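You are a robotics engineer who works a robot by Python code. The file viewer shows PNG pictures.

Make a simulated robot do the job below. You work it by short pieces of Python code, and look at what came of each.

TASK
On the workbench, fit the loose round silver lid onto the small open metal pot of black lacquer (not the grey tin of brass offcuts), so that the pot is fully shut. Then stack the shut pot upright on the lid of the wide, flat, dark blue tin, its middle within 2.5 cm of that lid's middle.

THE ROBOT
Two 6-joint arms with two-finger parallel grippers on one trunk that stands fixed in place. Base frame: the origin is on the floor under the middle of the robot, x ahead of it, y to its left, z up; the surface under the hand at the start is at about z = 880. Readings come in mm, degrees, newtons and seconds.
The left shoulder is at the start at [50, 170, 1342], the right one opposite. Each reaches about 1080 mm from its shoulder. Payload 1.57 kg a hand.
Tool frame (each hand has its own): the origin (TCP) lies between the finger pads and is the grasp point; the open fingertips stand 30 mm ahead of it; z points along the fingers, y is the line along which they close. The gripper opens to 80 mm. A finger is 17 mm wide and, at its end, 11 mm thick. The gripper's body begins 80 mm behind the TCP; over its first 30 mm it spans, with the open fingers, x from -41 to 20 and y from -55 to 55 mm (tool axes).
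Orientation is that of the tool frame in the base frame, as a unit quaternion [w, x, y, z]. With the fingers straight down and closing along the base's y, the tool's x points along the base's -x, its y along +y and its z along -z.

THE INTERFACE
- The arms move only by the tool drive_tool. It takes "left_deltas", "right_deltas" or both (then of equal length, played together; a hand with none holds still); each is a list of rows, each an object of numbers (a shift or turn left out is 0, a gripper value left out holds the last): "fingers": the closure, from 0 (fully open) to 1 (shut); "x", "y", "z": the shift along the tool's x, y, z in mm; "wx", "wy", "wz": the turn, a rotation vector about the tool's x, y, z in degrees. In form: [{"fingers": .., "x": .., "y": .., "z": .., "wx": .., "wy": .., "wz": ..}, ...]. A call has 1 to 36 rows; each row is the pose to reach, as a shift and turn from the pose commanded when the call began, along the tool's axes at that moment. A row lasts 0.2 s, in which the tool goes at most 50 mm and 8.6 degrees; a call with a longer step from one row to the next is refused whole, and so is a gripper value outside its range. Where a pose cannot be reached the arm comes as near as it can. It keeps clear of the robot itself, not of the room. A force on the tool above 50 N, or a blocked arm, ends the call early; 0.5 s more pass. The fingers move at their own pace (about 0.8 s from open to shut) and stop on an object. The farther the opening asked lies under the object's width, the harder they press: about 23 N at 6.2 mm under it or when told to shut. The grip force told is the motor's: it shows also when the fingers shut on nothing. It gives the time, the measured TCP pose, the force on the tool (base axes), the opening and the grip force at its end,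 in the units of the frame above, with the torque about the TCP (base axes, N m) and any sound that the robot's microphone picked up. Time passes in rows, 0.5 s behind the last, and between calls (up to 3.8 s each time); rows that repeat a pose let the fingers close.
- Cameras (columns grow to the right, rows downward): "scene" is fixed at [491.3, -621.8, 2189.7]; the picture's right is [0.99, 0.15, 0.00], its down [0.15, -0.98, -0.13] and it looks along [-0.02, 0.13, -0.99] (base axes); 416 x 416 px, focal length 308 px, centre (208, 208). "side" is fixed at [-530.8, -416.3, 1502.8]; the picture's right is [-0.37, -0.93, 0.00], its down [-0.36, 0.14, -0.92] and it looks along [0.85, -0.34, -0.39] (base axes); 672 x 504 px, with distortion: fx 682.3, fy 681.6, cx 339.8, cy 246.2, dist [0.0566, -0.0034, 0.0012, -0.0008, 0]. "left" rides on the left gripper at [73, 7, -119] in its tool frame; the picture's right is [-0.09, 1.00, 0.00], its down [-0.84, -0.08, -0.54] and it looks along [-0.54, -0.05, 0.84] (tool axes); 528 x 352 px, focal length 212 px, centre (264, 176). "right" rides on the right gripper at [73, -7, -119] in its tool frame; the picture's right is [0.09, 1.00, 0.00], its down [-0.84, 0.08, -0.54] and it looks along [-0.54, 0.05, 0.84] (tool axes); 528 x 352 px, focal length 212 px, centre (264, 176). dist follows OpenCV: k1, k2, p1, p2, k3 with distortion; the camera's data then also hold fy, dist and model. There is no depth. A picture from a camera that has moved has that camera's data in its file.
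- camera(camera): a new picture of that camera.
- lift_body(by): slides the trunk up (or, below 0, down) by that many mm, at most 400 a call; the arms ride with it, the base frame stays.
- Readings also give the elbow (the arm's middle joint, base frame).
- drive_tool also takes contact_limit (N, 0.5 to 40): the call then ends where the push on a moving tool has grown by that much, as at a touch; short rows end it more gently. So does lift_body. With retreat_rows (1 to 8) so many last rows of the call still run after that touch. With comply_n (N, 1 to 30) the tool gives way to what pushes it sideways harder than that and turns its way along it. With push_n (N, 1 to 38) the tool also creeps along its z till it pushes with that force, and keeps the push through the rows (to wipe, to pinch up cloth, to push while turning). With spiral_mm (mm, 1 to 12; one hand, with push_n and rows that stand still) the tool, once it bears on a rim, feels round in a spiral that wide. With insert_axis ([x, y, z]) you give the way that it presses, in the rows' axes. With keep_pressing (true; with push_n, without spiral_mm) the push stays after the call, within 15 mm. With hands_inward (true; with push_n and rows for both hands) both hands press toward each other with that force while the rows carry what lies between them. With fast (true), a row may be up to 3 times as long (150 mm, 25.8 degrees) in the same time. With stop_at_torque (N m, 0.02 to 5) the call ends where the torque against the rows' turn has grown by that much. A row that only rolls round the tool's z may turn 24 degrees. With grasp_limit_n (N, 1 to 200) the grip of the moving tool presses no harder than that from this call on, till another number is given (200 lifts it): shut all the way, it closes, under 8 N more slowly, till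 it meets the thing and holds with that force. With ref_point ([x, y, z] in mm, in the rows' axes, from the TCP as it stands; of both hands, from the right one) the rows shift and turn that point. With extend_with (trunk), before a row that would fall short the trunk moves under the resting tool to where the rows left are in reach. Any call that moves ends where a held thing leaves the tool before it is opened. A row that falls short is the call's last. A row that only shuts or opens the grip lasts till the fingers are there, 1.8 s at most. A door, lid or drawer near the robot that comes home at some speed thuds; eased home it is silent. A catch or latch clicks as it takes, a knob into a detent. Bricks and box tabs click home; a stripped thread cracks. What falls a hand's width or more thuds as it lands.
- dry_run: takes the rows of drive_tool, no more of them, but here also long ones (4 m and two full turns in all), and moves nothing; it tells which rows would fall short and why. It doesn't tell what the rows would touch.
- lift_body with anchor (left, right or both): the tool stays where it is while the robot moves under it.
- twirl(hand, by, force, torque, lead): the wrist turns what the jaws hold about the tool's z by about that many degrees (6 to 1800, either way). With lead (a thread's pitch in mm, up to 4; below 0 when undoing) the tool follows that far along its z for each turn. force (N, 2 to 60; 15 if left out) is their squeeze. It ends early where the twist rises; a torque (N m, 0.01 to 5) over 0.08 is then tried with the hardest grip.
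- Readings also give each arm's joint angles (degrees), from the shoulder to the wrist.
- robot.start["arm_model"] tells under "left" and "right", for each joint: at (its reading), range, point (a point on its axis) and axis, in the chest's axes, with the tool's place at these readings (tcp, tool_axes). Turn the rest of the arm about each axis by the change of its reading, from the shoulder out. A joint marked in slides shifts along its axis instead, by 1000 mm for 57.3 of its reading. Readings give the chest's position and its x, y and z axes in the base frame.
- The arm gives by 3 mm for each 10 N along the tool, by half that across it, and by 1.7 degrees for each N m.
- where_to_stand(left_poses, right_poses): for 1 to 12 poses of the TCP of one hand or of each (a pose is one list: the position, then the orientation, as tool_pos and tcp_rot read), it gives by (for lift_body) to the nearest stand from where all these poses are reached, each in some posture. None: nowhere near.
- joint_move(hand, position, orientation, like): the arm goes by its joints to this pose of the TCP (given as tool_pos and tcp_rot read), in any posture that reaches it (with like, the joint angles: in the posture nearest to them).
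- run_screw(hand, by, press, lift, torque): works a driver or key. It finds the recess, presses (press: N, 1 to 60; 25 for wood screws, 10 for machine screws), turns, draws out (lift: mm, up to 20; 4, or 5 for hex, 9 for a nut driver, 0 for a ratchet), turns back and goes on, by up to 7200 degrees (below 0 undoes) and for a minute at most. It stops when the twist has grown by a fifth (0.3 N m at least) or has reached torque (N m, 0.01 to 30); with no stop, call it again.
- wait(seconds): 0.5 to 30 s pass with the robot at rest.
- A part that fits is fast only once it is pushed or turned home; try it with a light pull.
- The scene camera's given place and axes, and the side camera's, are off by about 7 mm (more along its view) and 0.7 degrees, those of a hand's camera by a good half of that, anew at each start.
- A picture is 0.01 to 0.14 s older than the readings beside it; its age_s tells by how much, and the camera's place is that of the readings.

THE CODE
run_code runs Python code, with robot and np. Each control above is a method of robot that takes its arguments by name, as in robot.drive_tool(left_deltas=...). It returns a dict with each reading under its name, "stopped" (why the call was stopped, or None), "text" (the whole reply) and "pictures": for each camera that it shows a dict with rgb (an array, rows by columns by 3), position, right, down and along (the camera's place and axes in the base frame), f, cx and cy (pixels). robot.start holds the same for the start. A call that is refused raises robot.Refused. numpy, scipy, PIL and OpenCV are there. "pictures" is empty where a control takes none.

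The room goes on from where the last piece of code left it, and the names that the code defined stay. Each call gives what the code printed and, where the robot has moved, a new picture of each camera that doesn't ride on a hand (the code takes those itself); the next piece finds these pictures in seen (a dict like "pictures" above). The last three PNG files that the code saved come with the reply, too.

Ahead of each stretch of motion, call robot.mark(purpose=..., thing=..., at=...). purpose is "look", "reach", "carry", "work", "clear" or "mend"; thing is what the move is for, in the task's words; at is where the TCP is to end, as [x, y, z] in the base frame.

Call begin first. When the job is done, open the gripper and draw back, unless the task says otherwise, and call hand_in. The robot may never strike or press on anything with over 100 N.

Request:
begin()

```text
The code runs in /workdir/runs/start0.
time_s: 0.0
left_tool_pos: [794.2, 169.2, 1120.3]
left_tcp_rot: [0.0, -0.001, 1.0, 0.0]
left_wrist_force: [0.2, 0.0, -0.1]
left_wrist_torque: [0.0, -0.05, 0.0]
left_grip_width: 80.0
left_gripper_force: 0.0
left_joint angles: [0.0, 0.0, 8.6, 11.0, 0.0, -90.0, 0.0]
left_elbow: [691.7, 167.8, 1343.5]
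right_tool_pos: [499.5, -625.4, 1119.8]
right_tcp_rot: [-0.002, 0.0, 1.0, 0.001]
right_wrist_force: [0.5, -0.5, -0.1]
right_wrist_torque: [0.03, 0.0, 0.01]
right_grip_width: 79.9
right_gripper_force: 0.1
right_joint angles: [45.4, 0.0, 6.2, 7.4, 0.0, -90.0, -45.4]
right_elbow: [428.2, -553.7, 1342.4]
trunk travel left (down, up): [-847.0, 123.0]
chest position: [1.8, -0.3, 1341.4]
chest axes: [[1.0, 0.0, -0.0014], [0.0, 1.0, 0.0007], [0.0014, -0.0007, 1.0]]
at 0 s; pictures: scene, side
```

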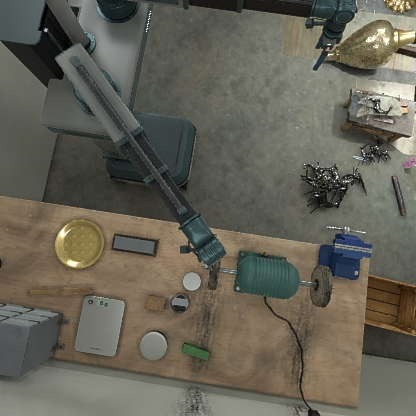

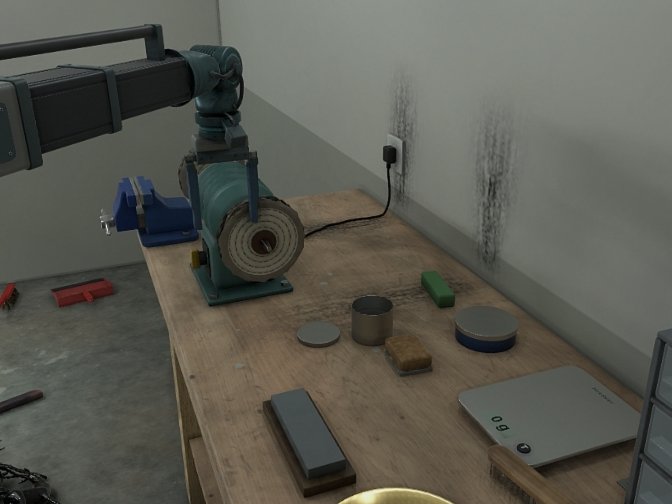

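```python
from PIL import Image
import cv2
print(robot.start.keys())
for k,v in robot.start.items():
    if k not in ('pictures','text'): print(k, v)
P=robot.start['pictures']
for k,p in P.items():
    print(k,{a:(b if a!='rgb' else b.shape) for a,b in p.items()})
def save(img,name,box=None,s=1):
    im=Image.fromarray(img)
    if box: im=im.crop(box)
    im=im.resize((int(im.width*s),int(im.height*s)),Image.BICUBIC)
    im.save(name)
save(P['scene']['rgb'],'a.png',(110,220,270,380),6)
save(P['side']['rgb'],'b.png',(270,250,550,410),4)
r=robot.camera(camera='right')
pr=r['pictures']['right']
print({a:(b if a!='rgb' else b.shape) for a,b in pr.items()})
save(pr['rgb'],'c.png',None,2)
```

```text
dict_keys(['stopped', 'text', 'time_s', 'left_tool_pos', 'left_tcp_rot', 'left_wrist_force', 'left_wrist_torque', 'left_grip_width', 'left_gripper_force', 'left_joint angles', 'left_elbow', 'right_tool_pos', 'right_tcp_rot', 'right_wrist_force', 'right_wrist_torque', 'right_grip_width', 'right_gripper_force', 'right_joint angles', 'right_elbow', 'trunk travel left (down, up)', 'chest position', 'chest axes', 'pictures', 'arm_model'])
stopped None
time_s 0.0
left_tool_pos [794.2, 169.2, 1120.3]
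left_tcp_rot [0.0, -0.001, 1.0, 0.0]
left_wrist_force [0.2, 0.0, -0.1]
left_wrist_torque [0.0, -0.05, 0.0]
left_grip_width 80.0
left_gripper_force 0.0
left_joint angles [0.0, 0.0, 8.6, 11.0, 0.0, -90.0, 0.0]
left_elbow [691.7, 167.8, 1343.5]
right_tool_pos [499.5, -625.4, 1119.8]
right_tcp_rot [-0.002, 0.0, 1.0, 0.001]
right_wrist_force [0.5, -0.5, -0.1]
right_wrist_torque [0.03, 0.0, 0.01]
right_grip_width 79.9
right_gripper_force 0.1
right_joint angles [45.4, 0.0, 6.2, 7.4, 0.0, -90.0, -45.4]
right_elbow [428.2, -553.7, 1342.4]
trunk travel left (down, up) [-847.0, 123.0]
chest position [1.8, -0.3, 1341.4]
chest axes [[1.0, 0.0, -0.0014], [0.0, 1.0, 0.0007], [0.0014, -0.0007, 1.0]]
arm_model {'left': {'at': [0.01, 0.0, 8.6, 10.99, 0.01, -89.97, -0.01], 'range': [[-107.0, 107.0], [0.0, 0.0], [0.0, 14.0], [0.0, 14.0], [-164.0, 164.0], [-115.0, 115.0], [-172.0, 172.0]], 'point': [[48.3, 170.9, -109.3], [48.2, 170.9, 0.7], [478.3, 171.0, 1.3], [690.2, 171.0, 1.5], [690.2, 171.0, 1.5], [790.2, 171.0, 1.7], [790.3, 170.9, -63.3]], 'axis': [[-0.0014, 0.0007, 1.0], [0.0, 0.0, 0.0], [1.0, 0.0001, 0.0014], [1.0, 0.0001, 0.0014], [-1.0, -0.0001, -0.0014], [0.0001, -1.0, 0.0009], [-0.0019, 0.0009, 1.0]], 'slides': [False, False, True, True, False, False, False], 'tcp': [790.6, 170.8, -218.3], 'tool_axes': [[-1.0, 0.0, -0.0019], [0.0001, 1.0, -0.0009], [0.0019, -0.0009, -1.0]]}, 'right': {'at': [45.41, 0.01, 6.2, 7.43, 0.01, -89.99, -45.41], 'range': [[-107.0, 107.0], [0.0, 0.0], [0.0, 14.0], [0.0, 14.0], [-164.0, 164.0], [-115.0, 115.0], [-172.0, 172.0]], 'point': [[48.3, -169.1, -109.1], [48.2, -169.1, 0.9], [320.7, -445.5, 1.5], [425.8, -552.1, 1.7], [425.8, -552.1, 1.7], [496.0, -623.3, 1.8], [496.1, -623.4, -63.2]], 'axis': [[0.0014, -0.0007, -1.0], [0.0, 0.0, 0.0], [0.702, -0.7122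, 0.0015], [0.702, -0.7122, 0.0015], [0.702, -0.7122, 0.0015], [-0.7122, -0.702, -0.0007], [0.0017, -0.0007, -1.0]], 'slides': [False, False, True, True, False, False, False], 'tcp': [496.3, -623.5, -218.2], 'tool_axes': [[-1.0, 0.0, -0.0017], [-0.0001, 1.0, -0.0007], [0.0017, -0.0007, -1.0]]}}
scene {'position': array([ 491.3, -621.8, 2189.7]), 'right': array([0.9886, 0.1506, 0.    ]), 'down': array([ 0.1492, -0.9796, -0.1347]), 'along': array([-0.0203,  0.1331, -0.9909]), 'f': 307.7, 'cx': 208.0, 'cy': 208.0, 'age_s': 0.03, 'rgb': (416, 416, 3)}
right {'position': array([ 426.2, -631.1, 1240.1]), 'right': array([-9.090e-02,  9.958e-01,  8.000e-04]), 'down': array([0.8373, 0.0761, 0.5415]), 'along': array([ 0.5391,  0.0499, -0.8407]), 'f': 211.6, 'cx': 264.0, 'cy': 176.0, 'age_s': 0.033, 'rgb': (352, 528, 3)}
left {'position': array([ 720. ,  176.9, 1239.6]), 'right': array([0.0934, 0.9956, 0.0011]), 'down': array([ 0.8373, -0.0792,  0.541 ]), 'along': array([ 0.5388, -0.0497, -0.841 ]), 'f': 211.6, 'cx': 264.0, 'cy': 176.0, 'age_s': 0.029, 'rgb': (352, 528, 3)}
side {'position': array([-530.8, -416.3, 1502.8]), 'right': array([-0.3704, -0.9289,  0.    ]), 'down': array([-0.3636,  0.145 , -0.9202]), 'along': array([ 0.8548, -0.3408, -0.3914]), 'f': 682.3, 'cx': 339.8, 'cy': 246.2, 'fy': 681.6, 'dist': array([ 0.0566, -0.0034,  0.0012, -0.0008,  0.    ]), 'model': 'radial', 'age_s': 0.044, 'rgb': (504, 672, 3)}
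{'position': array([ 426.2, -631.1, 1240.1]), 'right': array([-9.090e-02,  9.958e-01,  8.000e-04]), 'down': array([0.8373, 0.0761, 0.5415]), 'along': array([ 0.5391,  0.0499, -0.8407]), 'f': 211.6, 'cx': 264.0, 'cy': 176.0, 'age_s': 0.033, 'rgb': (352, 528, 3)}
at 0 s; pictures: a.png, b.png, c.png
```

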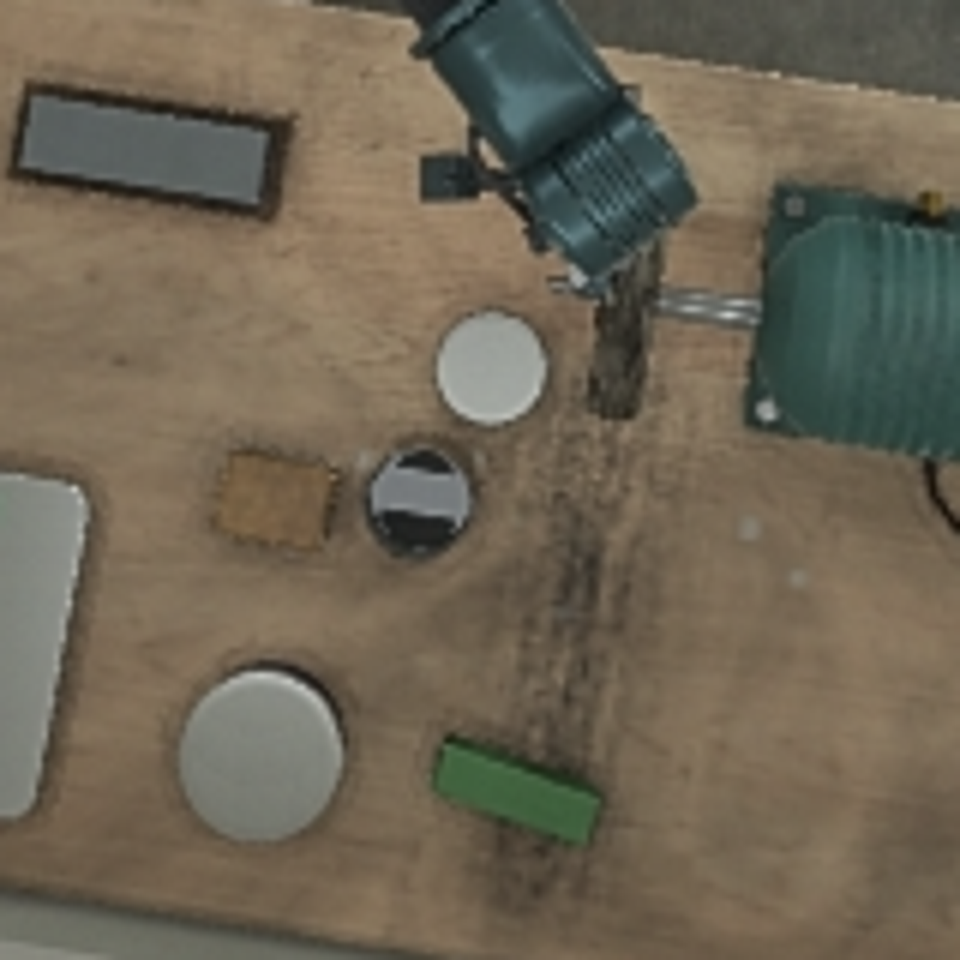

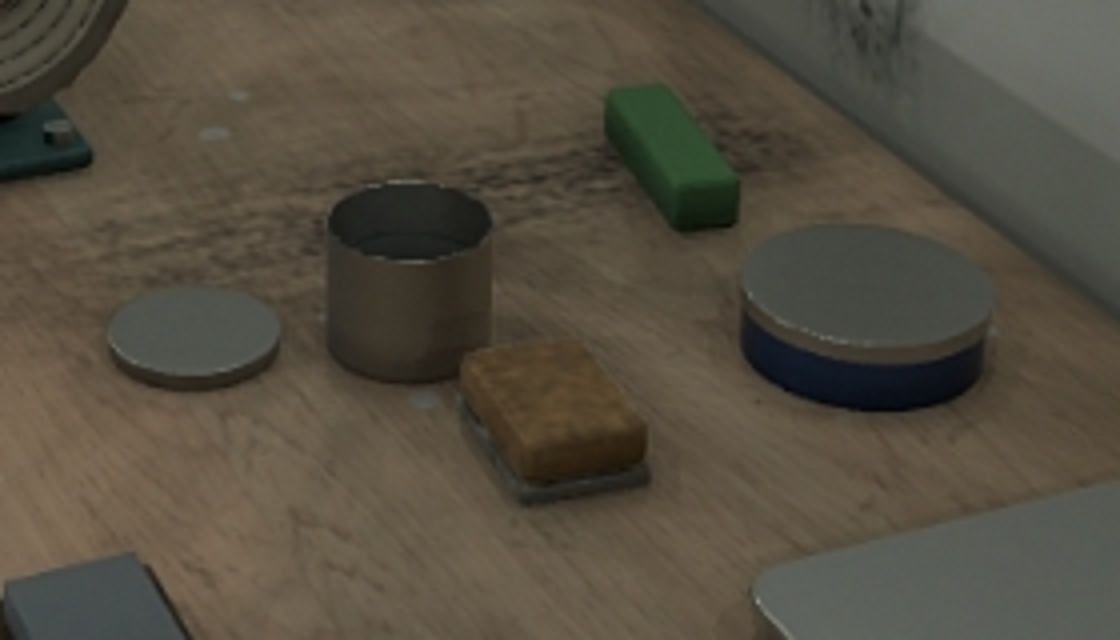

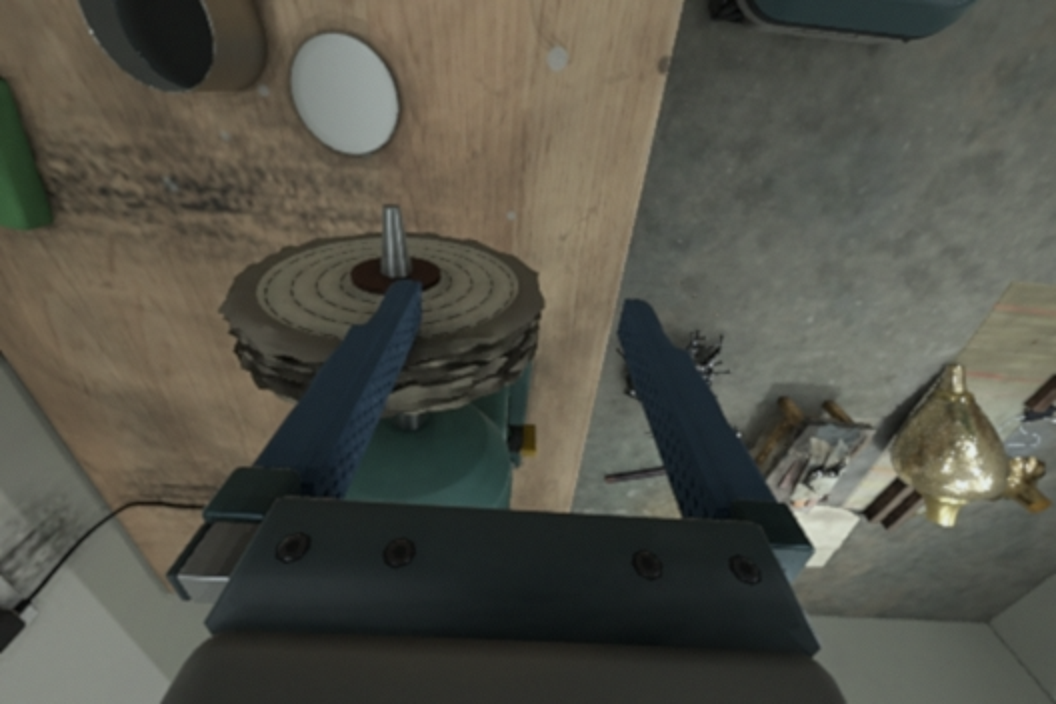

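```python
from scipy.spatial.transform import Rotation as Rot
from scipy.optimize import least_squares
def proj(p,X):
    X=np.atleast_2d(X).astype(float)-p['position']
    x=X@p['right']/(X@p['along']); y=X@p['down']/(X@p['along'])
    if 'dist' in p:
        k1,k2,p1,p2,k3=p['dist']; r2=x*x+y*y
        k=1+k1*r2+k2*r2**2+k3*r2**3
        x,y=x*k+2*p1*x*y+p2*(r2+2*x*x), y*k+p1*(r2+2*y*y)+2*p2*x*y
    return np.c_[p['f']*x+p['cx'],p.get('fy',p['f'])*y+p['cy']]
def ray(p,u,v):
    K=np.array([[p['f'],0,p['cx']],[0,p.get('fy',p['f']),p['cy']],[0,0,1]])
    xy=cv2.undistortPoints(np.array([[[u,v]]],float),K,np.array(p.get('dist',np.zeros(5)),float))[0,0]
    d=p['along']+xy[0]*p['right']+xy[1]*p['down']
    return d/np.linalg.norm(d)
def onz(p,u,v,z):
    d=ray(p,u,v); return p['position']+d*(z-p['position'][2])/d[2]
def tri(obs):
    A=np.zeros((3,3));b=np.zeros(3)
    for p,u,v in obs:
        d=ray(p,u,v);M=np.eye(3)-np.outer(d,d);A+=M;b+=M@p['position']
    X=np.linalg.solve(A,b)
    return X,[ (proj(p,X)[0]-[u,v]).round(1) for p,u,v in obs]
S=P['scene'];D=P['side'];R0=pr
print('lid',tri([(S,110+491/6,220+367/6),(D,270+194/4,250+330/4),(R0,172.5,46.5)]))
print('lid',tri([(S,110+491/6,220+367/6),(D,270+194/4,250+330/4)]))
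print('pot top',tri([(S,110+420/6,220+503/6),(D,270+410/4,250+221/4)]))
print('tin top',tri([(S,110+260/6,220+757/6),(D,270+866/4,250+286/4)]))
print('spindle',tri([(S,110+550/6,220+287/6),(D,269,250),(R0,196,103)]))
print(proj(S,[794,169,1120]))
save(P['left']['rgb'],'a.png',None,2)
save(S['rgb'],'b.png',None,2.5)
save(D['rgb'],'c.png',None,2)
```

```text
lid (array([ 444.68532989, -759.64472965,  898.25751877]), [array([-0.1,  0.5]), array([-3.1,  1. ]), array([-3., -1.])])
lid (array([ 443.92705081, -761.20263721,  899.74487305]), [array([-0.4,  0.9]), array([-2.1,  0.3])])
pot top (array([ 413.37498589, -848.62518272,  950.70695143]), [array([-0.5,  1. ]), array([-2.5,  0.4])])
tin top (array([  334.10645608, -1027.68954926,   923.1173429 ]), [array([-0.7,  1. ]), array([-2.5,  0.6])])
spindle (array([ 477.63520335, -688.88752256, 1053.18216292]), [array([-0.2, -0.1]), array([-1.9,  0.8]), array([-4.5,  0.3])])
[[319.05769774  52.58955413]]
at 0 s; pictures: a.png, b.png, c.png
```

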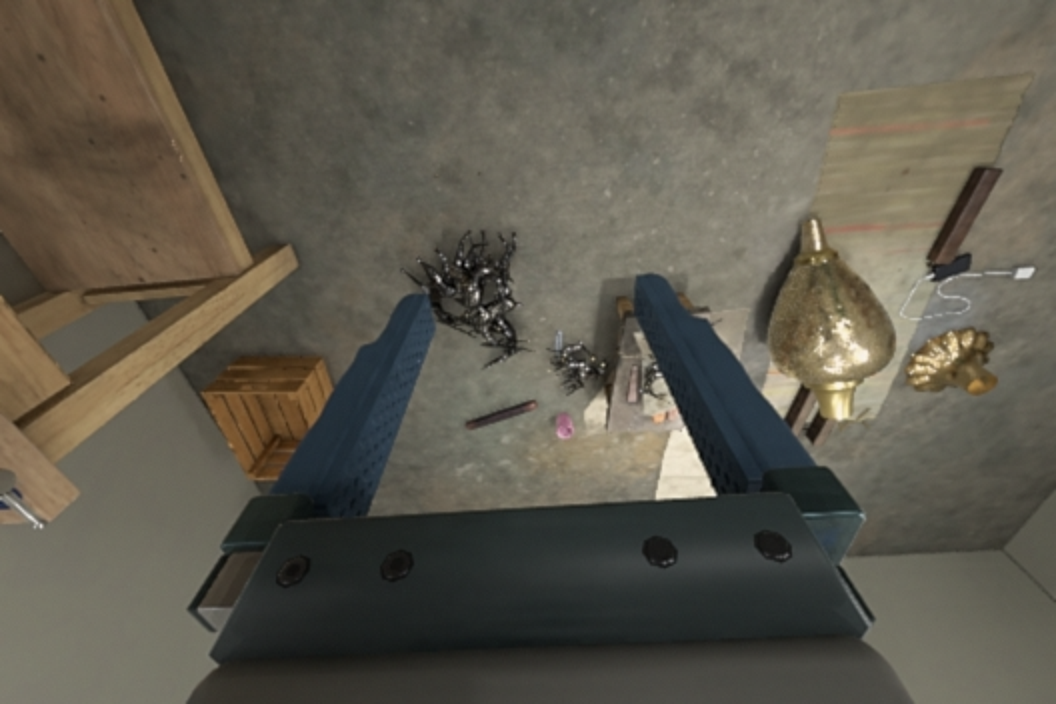

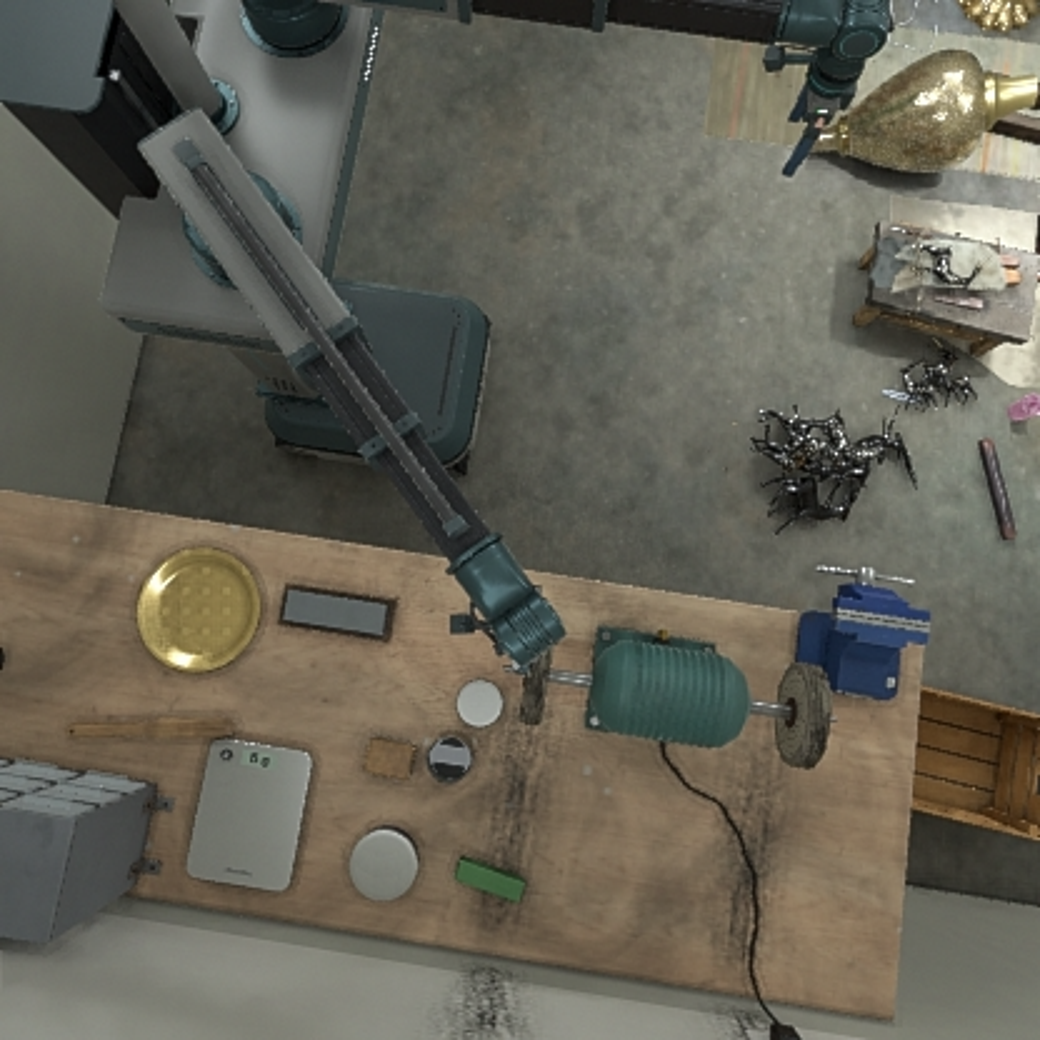

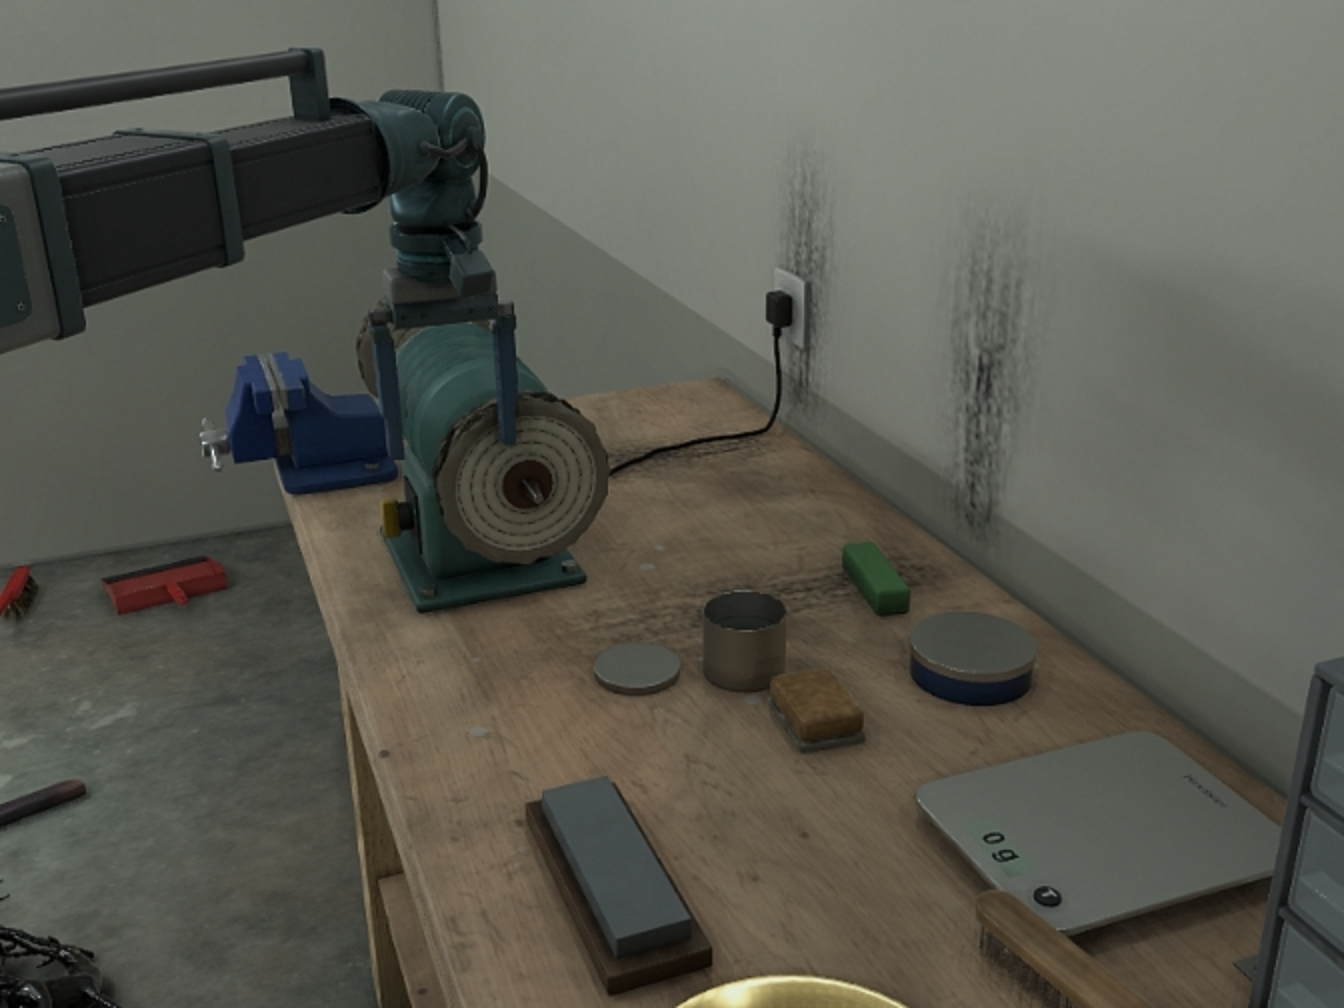

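```python
save(S['rgb'],'a.png',(170,230,250,310),12)
save(D['rgb'],'b.png',(170,110,320,300),6)
save(R0['rgb'],'c.png',(20,0,340,220),4)
def Rq(q): return Rot.from_quat([q[1],q[2],q[3],q[0]])
def qR(R):
    q=R.as_quat(); return [q[3],q[0],q[1],q[2]]
def Rdown(yaw):
    return Rot.from_euler('z',yaw,degrees=True)*Rq([0,0,1,0])
print(robot.where_to_stand(right_poses=[[444,-760,915]+qR(Rdown(30)),[413,-849,990]+qR(Rdown(30)),[334,-1028,1000]+qR(Rdown(30))])['text'])
print(robot.dry_run(right_deltas=[dict(x=60,y=-100,z=0),dict(x=60,y=-100,z=30),dict(x=60,y=-100,z=60),dict(x=60,y=-135,z=200)])['text'])
```

```text
by: None
right hand would fall short: row 2, 3, 4 (row 2: the arm can't take that pose from this posture; short by 30.0 mm and 0.0 degrees; the last pose is in reach with the trunk moved by -200.0 mm; with extend_with the robot looks for a place from which the rows are in reach)
at 0 s; pictures: scene, side, a.png, b.png, c.png
```

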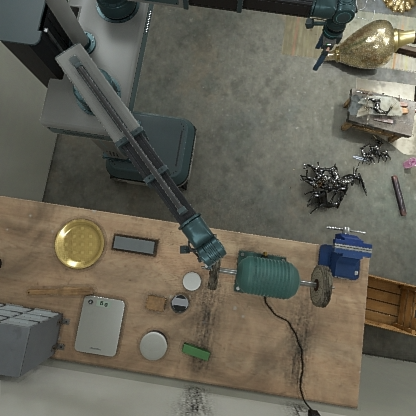

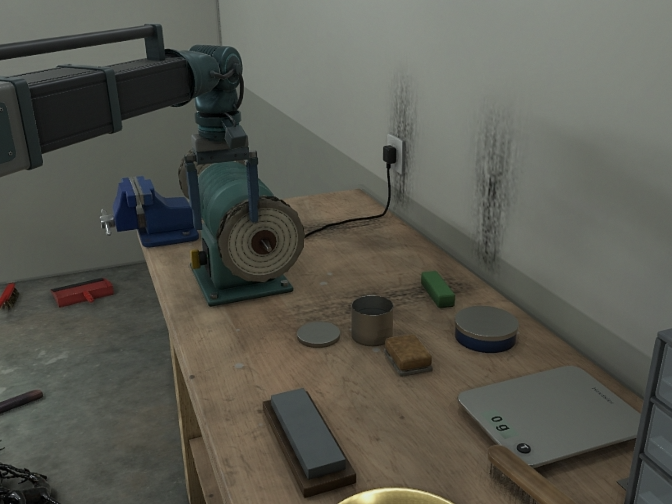

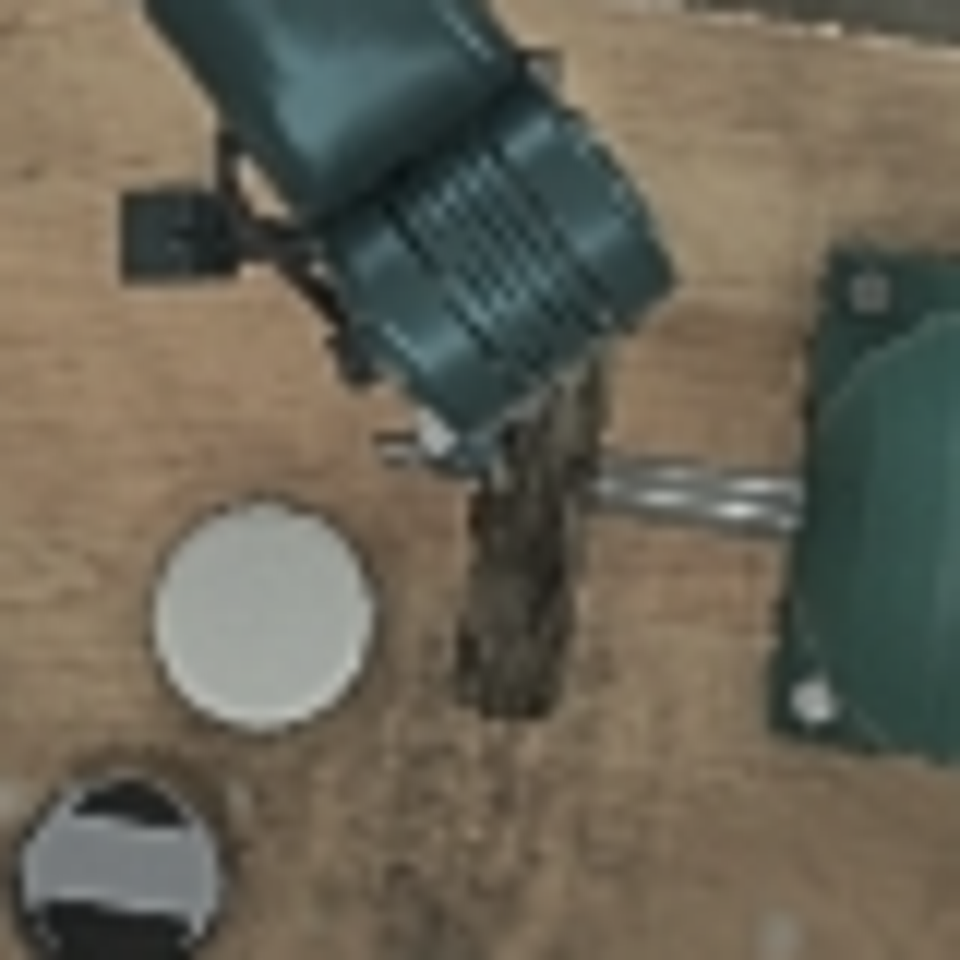

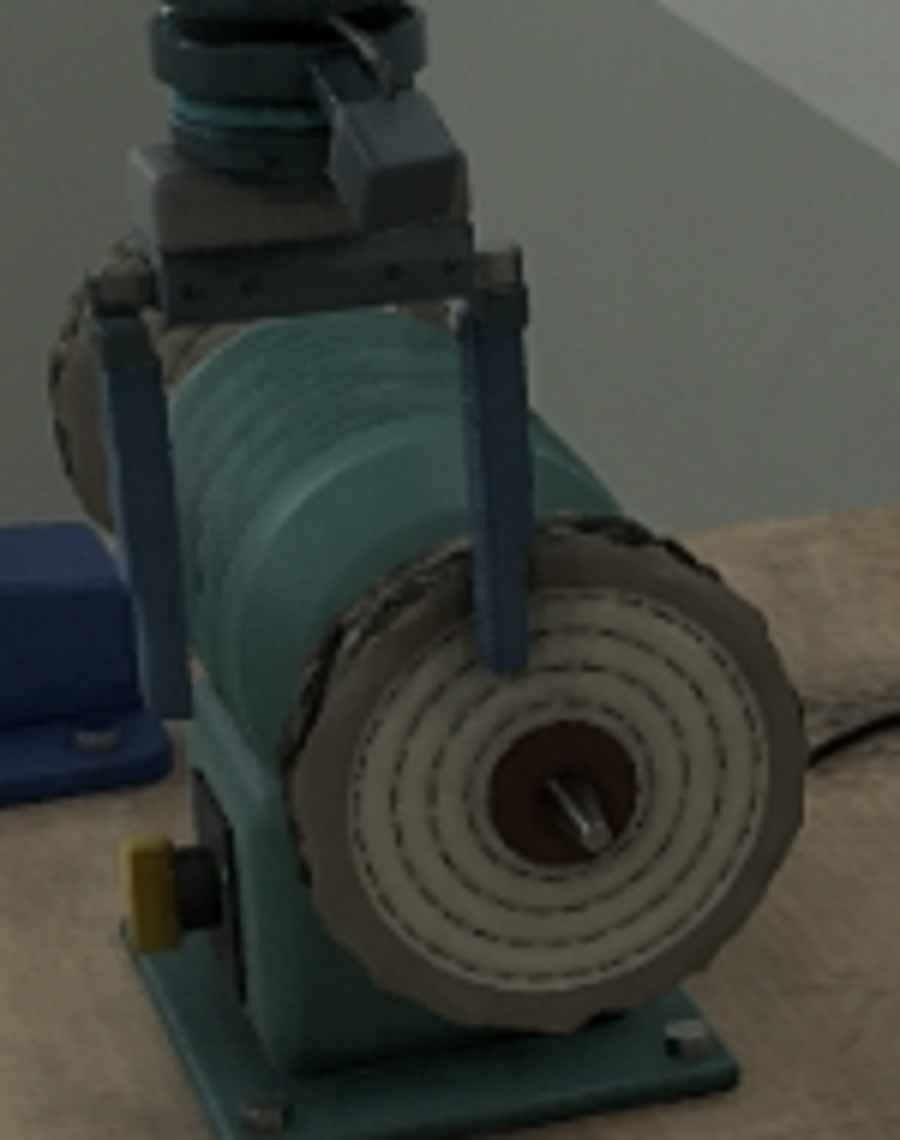

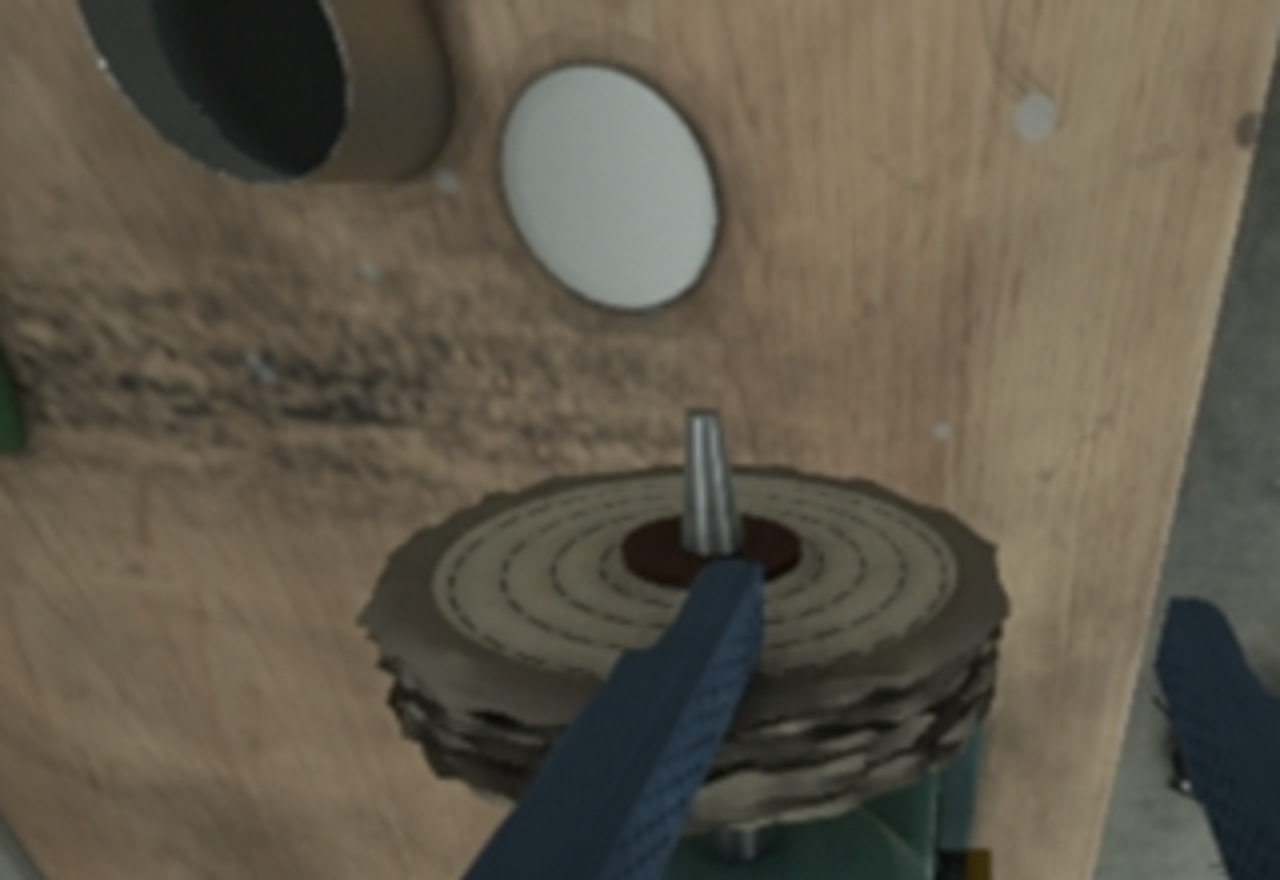

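```python
for z in (2,5,10,20,-10):
    print(z,robot.dry_run(right_deltas=[dict(z=z)])['text'])
# average several still pictures for less grain
def avgcam(name,n=6):
    ps=[robot.camera(camera=name)['pictures'][name] for _ in range(n)]
    p=dict(ps[-1]); p['rgb']=np.mean([q['rgb'].astype(float) for q in ps],0).round().astype(np.uint8)
    p['f32']=np.mean([q['rgb'].astype(float) for q in ps],0)
    return p
S0=avgcam('scene');D0=avgcam('side');R0=avgcam('right')
def savg(p,name,box,s,g=1.0):
    im=np.clip(p['f32']*g,0,255).astype(np.uint8)
    save(im,name,box,s)
savg(S0,'a.png',(130,220,290,380),6,1.3)
savg(D0,'b.png',(170,200,420,400),5,1.6)
savg(R0,'c.png',(0,0,400,260),3,1.3)
print(robot.camera(camera='right')['text'])
```

```text
2 every row is in reach
5 right hand would fall short: row 1 (row 1: the arm can't take that pose from this posture; short by 5.0 mm and 0.0 degrees; no clear posture reaches the last pose from here; with extend_with the robot looks for a place from which the rows are in reach)
10 right hand would fall short: row 1 (row 1: the arm can't take that pose from this posture; short by 10.0 mm and 0.0 degrees; no clear posture reaches the last pose from here; with extend_with the robot looks for a place from which the rows are in reach)
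20 right hand would fall short: row 1 (row 1: the arm can't take that pose from this posture; short by 20.0 mm and 0.0 degrees; no clear posture reaches the last pose from here; with extend_with the robot looks for a place from which the rows are in reach)
-10 right hand would fall short: row 1 (row 1: the arm can't take that pose from this posture; short by 10.0 mm and 0.0 degrees; no clear posture reaches the last pose from here; with extend_with the robot looks for a place from which the rows are in reach)
taken
at 0 s; pictures: scene, side, a.png, b.png, c.png
```

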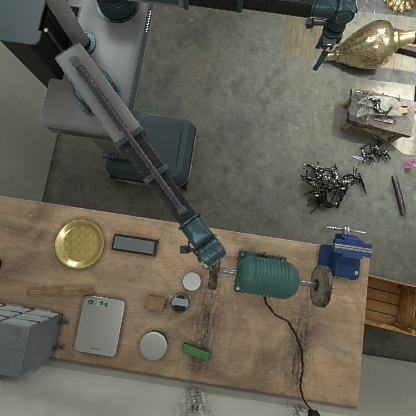

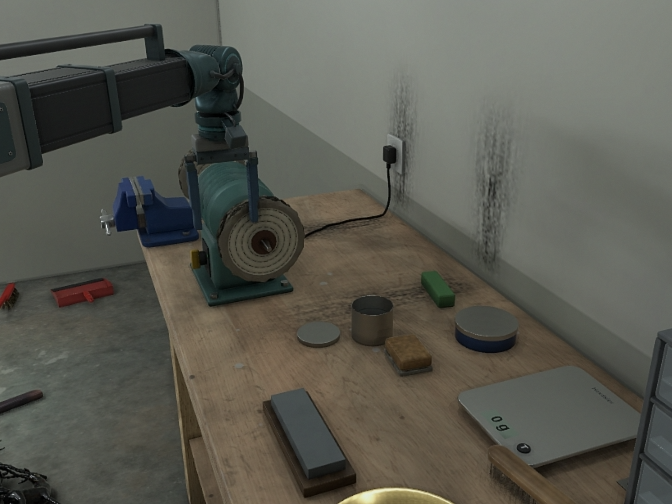

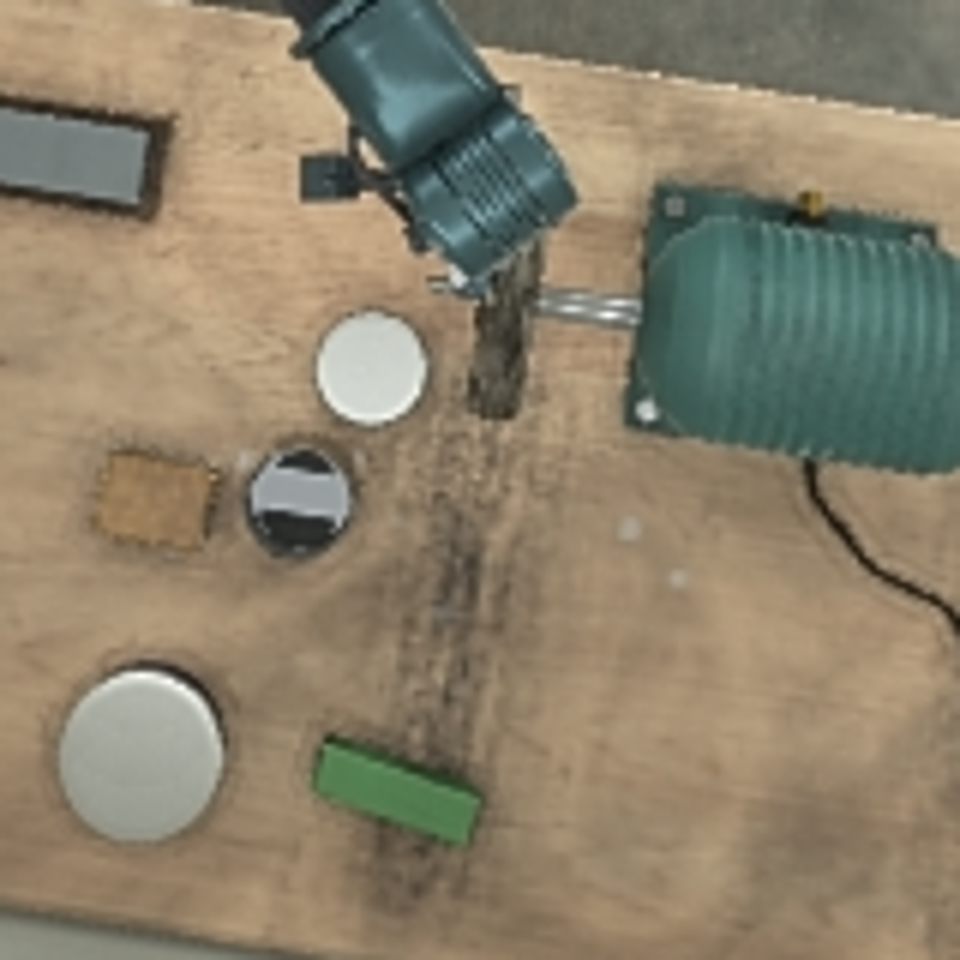

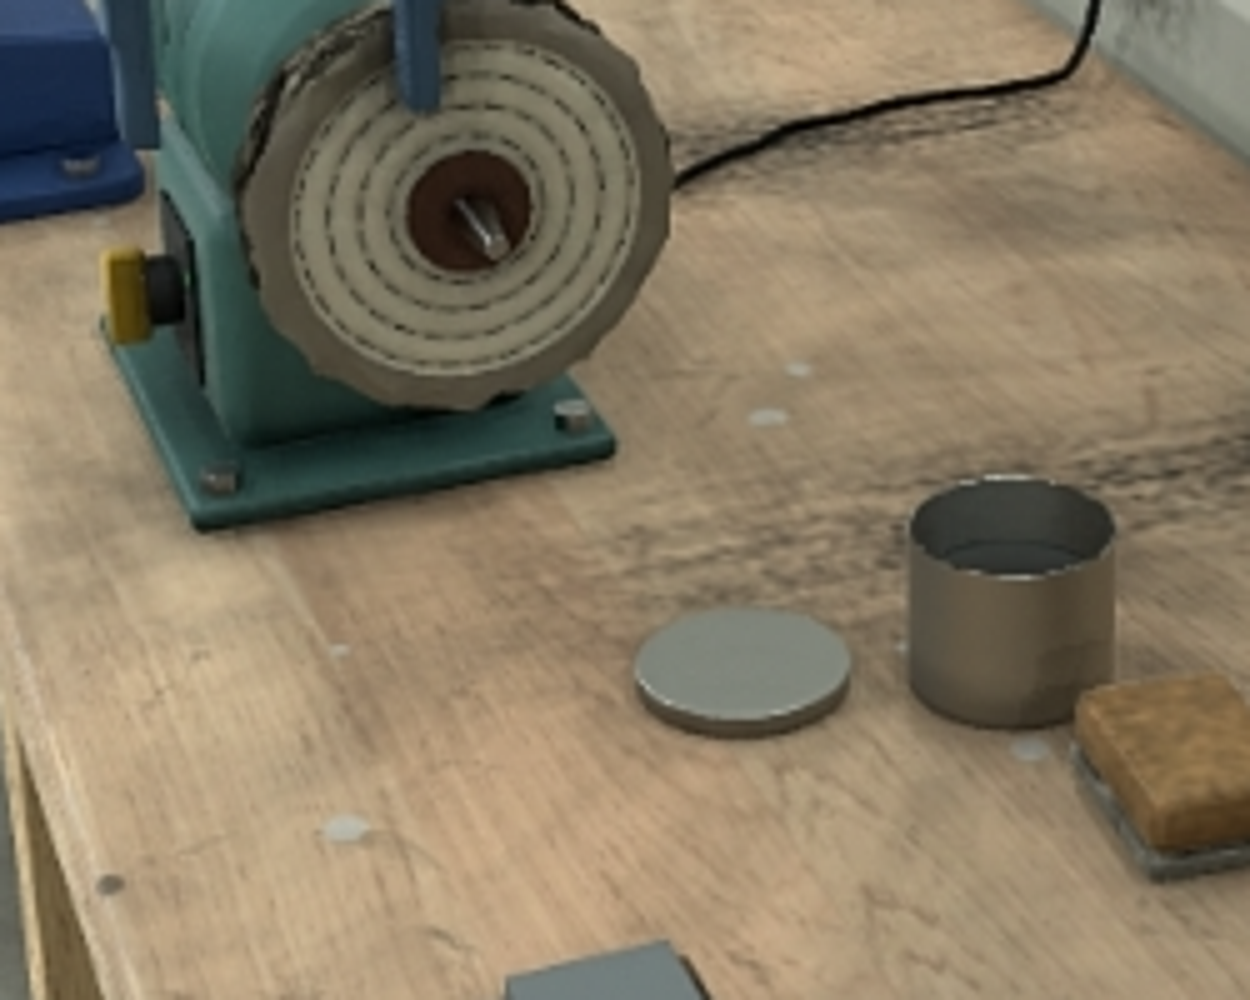

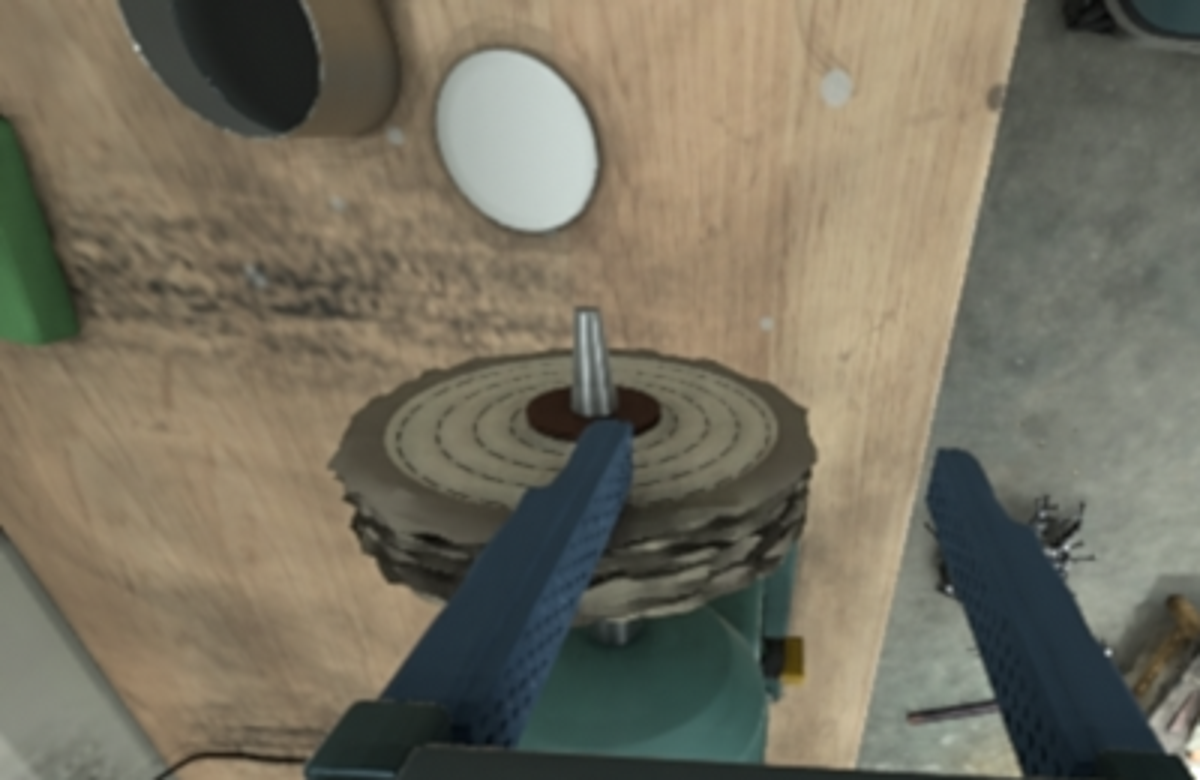

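```python
def adj(p,dp,dr):
    q=dict(p); R=Rot.from_rotvec(np.radians(dr))
    q['position']=p['position']+dp
    for k in ('right','down','along'): q[k]=R.apply(p[k])
    return q
sd=lambda u,v:(170+u/5,200+v/5)
sc=lambda u,v:(130+u/6,220+v/6)
rr=lambda u,v:(u/3,v/3)
T0=np.array(robot.start['right_tool_pos']);Q0=Rq(robot.start['right_tcp_rot'])
feat={ # name: (on table, obs)
'A':(1,[('D',sd(345,829)),('R',rr(837,88))]),
'B':(1,[('D',sd(340,651)),('R',rr(767,324))]),
'K':(1,[('D',sd(110,884)),('R',rr(996,97))]),
'C':(1,[('D',sd(768,417)),('S',sc(629,528))]),
'Dd':(1,[('D',sd(799,370)),('S',sc(678,578))]),
'E':(1,[('D',sd(1028,749)),('S',sc(244,460))]),
'F':(1,[('D',sd(902,648)),('S',sc(360,459)),('R',rr(395,136))]),
'b1':(0,[('D',sd(571,408)),('S',sc(647,410))]),
'b2':(0,[('D',sd(219,474)),('S',sc(675,206))]),
'spin':(0,[('D',sd(497,247)),('S',sc(428,286)),('R',rr(586,309))]),
'hub':(0,[('D',sd(470,210)),('R',rr(593,412))]),
'lid':(0,[('D',sd(743,664)),('S',sc(372,368)),('R',rr(517,141))]),
'pot':(0,[('D',sd(1012,526)),('S',sc(300,503))]),
'tin':(0,[('D',(270+866/4,250+286/4)),('S',sc(141,757))]),
}
known=[(T0+Q0.apply([6,-45.5,30]),'D',sd(424,110)),(T0+Q0.apply([6,45.5,30]),'D',sd(142,148)),
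       (T0+Q0.apply([6,-45.5,30]),'R',rr(610,422)),(T0+Q0.apply([6,45.5,30]),'R',rr(957,452))]
cams={'S':S0,'D':D0,'R':R0}; names=list(feat)
X0=[tri([(cams[c],*uv) for c,uv in feat[n][1]])[0] for n in names]
def unpack(x):
    cs={c:adj(cams[c],x[6*i:6*i+3],x[6*i+3:6*i+6]) for i,c in enumerate('SDR')}
    return cs,x[18],x[19:].reshape(-1,3)
def res(x):
    cs,zt,X=unpack(x);r=[]
    for i,c in enumerate('SDR'):
        k=0.55 if c=='R' else 1
        r+=list(x[6*i:6*i+3]/(4.5*k))+list(x[6*i+3:6*i+6]/(0.45*k))
    r.append((zt-880)/6)
    for n,Xi in zip(names,X):
        for c,uv in feat[n][1]: r+=list((proj(cs[c],Xi)[0]-uv)/0.4)
        if feat[n][0]: r.append((Xi[2]-zt)/0.3)
    for Xi,c,uv in known: r+=list((proj(cs[c],Xi)[0]-uv)/1.2)
    return np.array(r)
s=least_squares(res,np.r_[np.zeros(18),885,np.ravel(X0)])
cs,zt,X=unpack(s.x)
print(s.cost,zt);print(s.x[:18].reshape(3,6).round(2))
cov=np.linalg.inv(s.jac.T@s.jac);sdv=np.sqrt(np.diag(cov))[19:].reshape(-1,3)
for n,Xi,e in zip(names,X,sdv): print(n,Xi.round(1),e.round(1))
print(s.fun[-8:])
for uv in [sc(470,412),sc(520,418),sc(480,300)]: print(onz(cs['S'],*uv,1050))
```

```text
5.709229711238869 877.8586938896069
[[ 0.17  1.16  1.43 -0.05 -0.02  0.01]
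 [ 1.07 -1.27 -4.62  0.37  0.27  0.16]
 [-2.09  0.53  1.71  0.06  0.07 -0.07]]
A [ 409.4 -609.9  877.8] [1.3 1.  1.9]
B [ 521.6 -635.4  877.8] [1.5 1.  1.9]
K [ 406.3 -534.   877.9] [1.4 1.  1.9]
C [ 637.4 -840.8  877.9] [2.1 1.6 1.9]
Dd [ 674.5 -868.4  877.8] [2.3 1.7 1.9]
E [ 369.  -835.3  877.9] [1.8 1.6 1.9]
F [ 447.8 -821.9  877.8] [1.4 1.4 1.9]
b1 [ 636.2 -757.9  898.2] [2.4 1.5 2.3]
b2 [ 636.7 -618.2  896.2] [2.6 1.3 2.4]
spin [ 477.7 -688.3 1043.6] [1.  0.8 1.6]
hub [ 511.1 -688.6 1043.8] [1.3 0.9 1.8]
lid [ 444.3 -760.1  886.5] [1.4 1.2 2.1]
pot [ 414.1 -848.2  938.2] [2.1 1.6 2.1]
tin [  335.3 -1028.4   909.8] [2.4 2.4 2.6]
[ 0.25948385 -0.15723745  0.90447275 -0.04325039  0.19445926  0.11727127
  0.47825278 -0.21319346]
[ 513.96166222 -759.1153374  1050.        ]
[ 544.25464335 -758.05931595 1050.        ]
[ 509.98657407 -692.67908265 1050.        ]
at 0 s; pictures: none, as the robot has not moved
```

```python
last=robot.start
log=[]
def pose(r=None):
    r=r or last
    return np.array(r['right_tool_pos'],float),Rq(r['right_tcp_rot'])
def show(r):
    print({k:r.get(k) for k in ('stopped','time_s','right_tool_pos','right_tcp_rot','right_wrist_force','right_wrist_torque','right_grip_width','right_gripper_force','right_joint angles','chest position')})
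def rows_to(xy,Rt,n,fingers=None,bulge=None,dz=0.0):
    p0,Rr=pose(); d=np.r_[np.array(xy)-p0[:2],dz]
    w=(Rr.inv()*Rt).as_rotvec(degrees=True) if Rt is not None else np.zeros(3)
    rows=[]
    for i in range(1,n+1):
        t=i/n; s=t*t*(3-2*t)
        v=d*s+(0 if bulge is None else np.array(bulge)*4*s*(1-s))
        v=Rr.inv().apply(v)
        row=dict(x=v[0],y=v[1],z=v[2],wx=w[0]*s,wy=w[1]*s,wz=w[2]*s)
        if fingers is not None: row['fingers']=fingers
        rows.append({k:float(a) for k,a in row.items()})
    return rows
YAW=28
rows=rows_to([444.3,-760.1],Rdown(YAW),9,fingers=0,bulge=[-14,6,0])
print(robot.dry_run(right_deltas=rows)['text'])
robot.mark(purpose='reach',thing='silver lid',at=[444.3,-760.1,909.5])
last=robot.drive_tool(right_deltas=rows);show(last)
R1=avgcam('right');S1=avgcam('scene');D1=avgcam('side');st1=last
savg(R1,'a.png',None,2.5,1.2)
savg(D1,'b.png',(170,40,480,380),3,1.5)
savg(S1,'c.png',(130,220,290,380),6,1.3)
```

```text
every row is in reach
{'stopped': None, 'time_s': 2.4, 'right_tool_pos': [444.8, -759.8, 1119.6], 'right_tcp_rot': [0.0, -0.243, 0.97, -0.001], 'right_wrist_force': [0.2, 0.4, -0.8], 'right_wrist_torque': [0.0, 0.0, 0.0], 'right_grip_width': 79.9, 'right_gripper_force': 0.1, 'right_joint angles': [56.3, 0.0, 8.2, 9.4, 0.0, -89.7, -84.5], 'chest position': [1.7, -0.6, 1341.4]}
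at 2 s; pictures: scene, side, a.png, b.png, c.png
```

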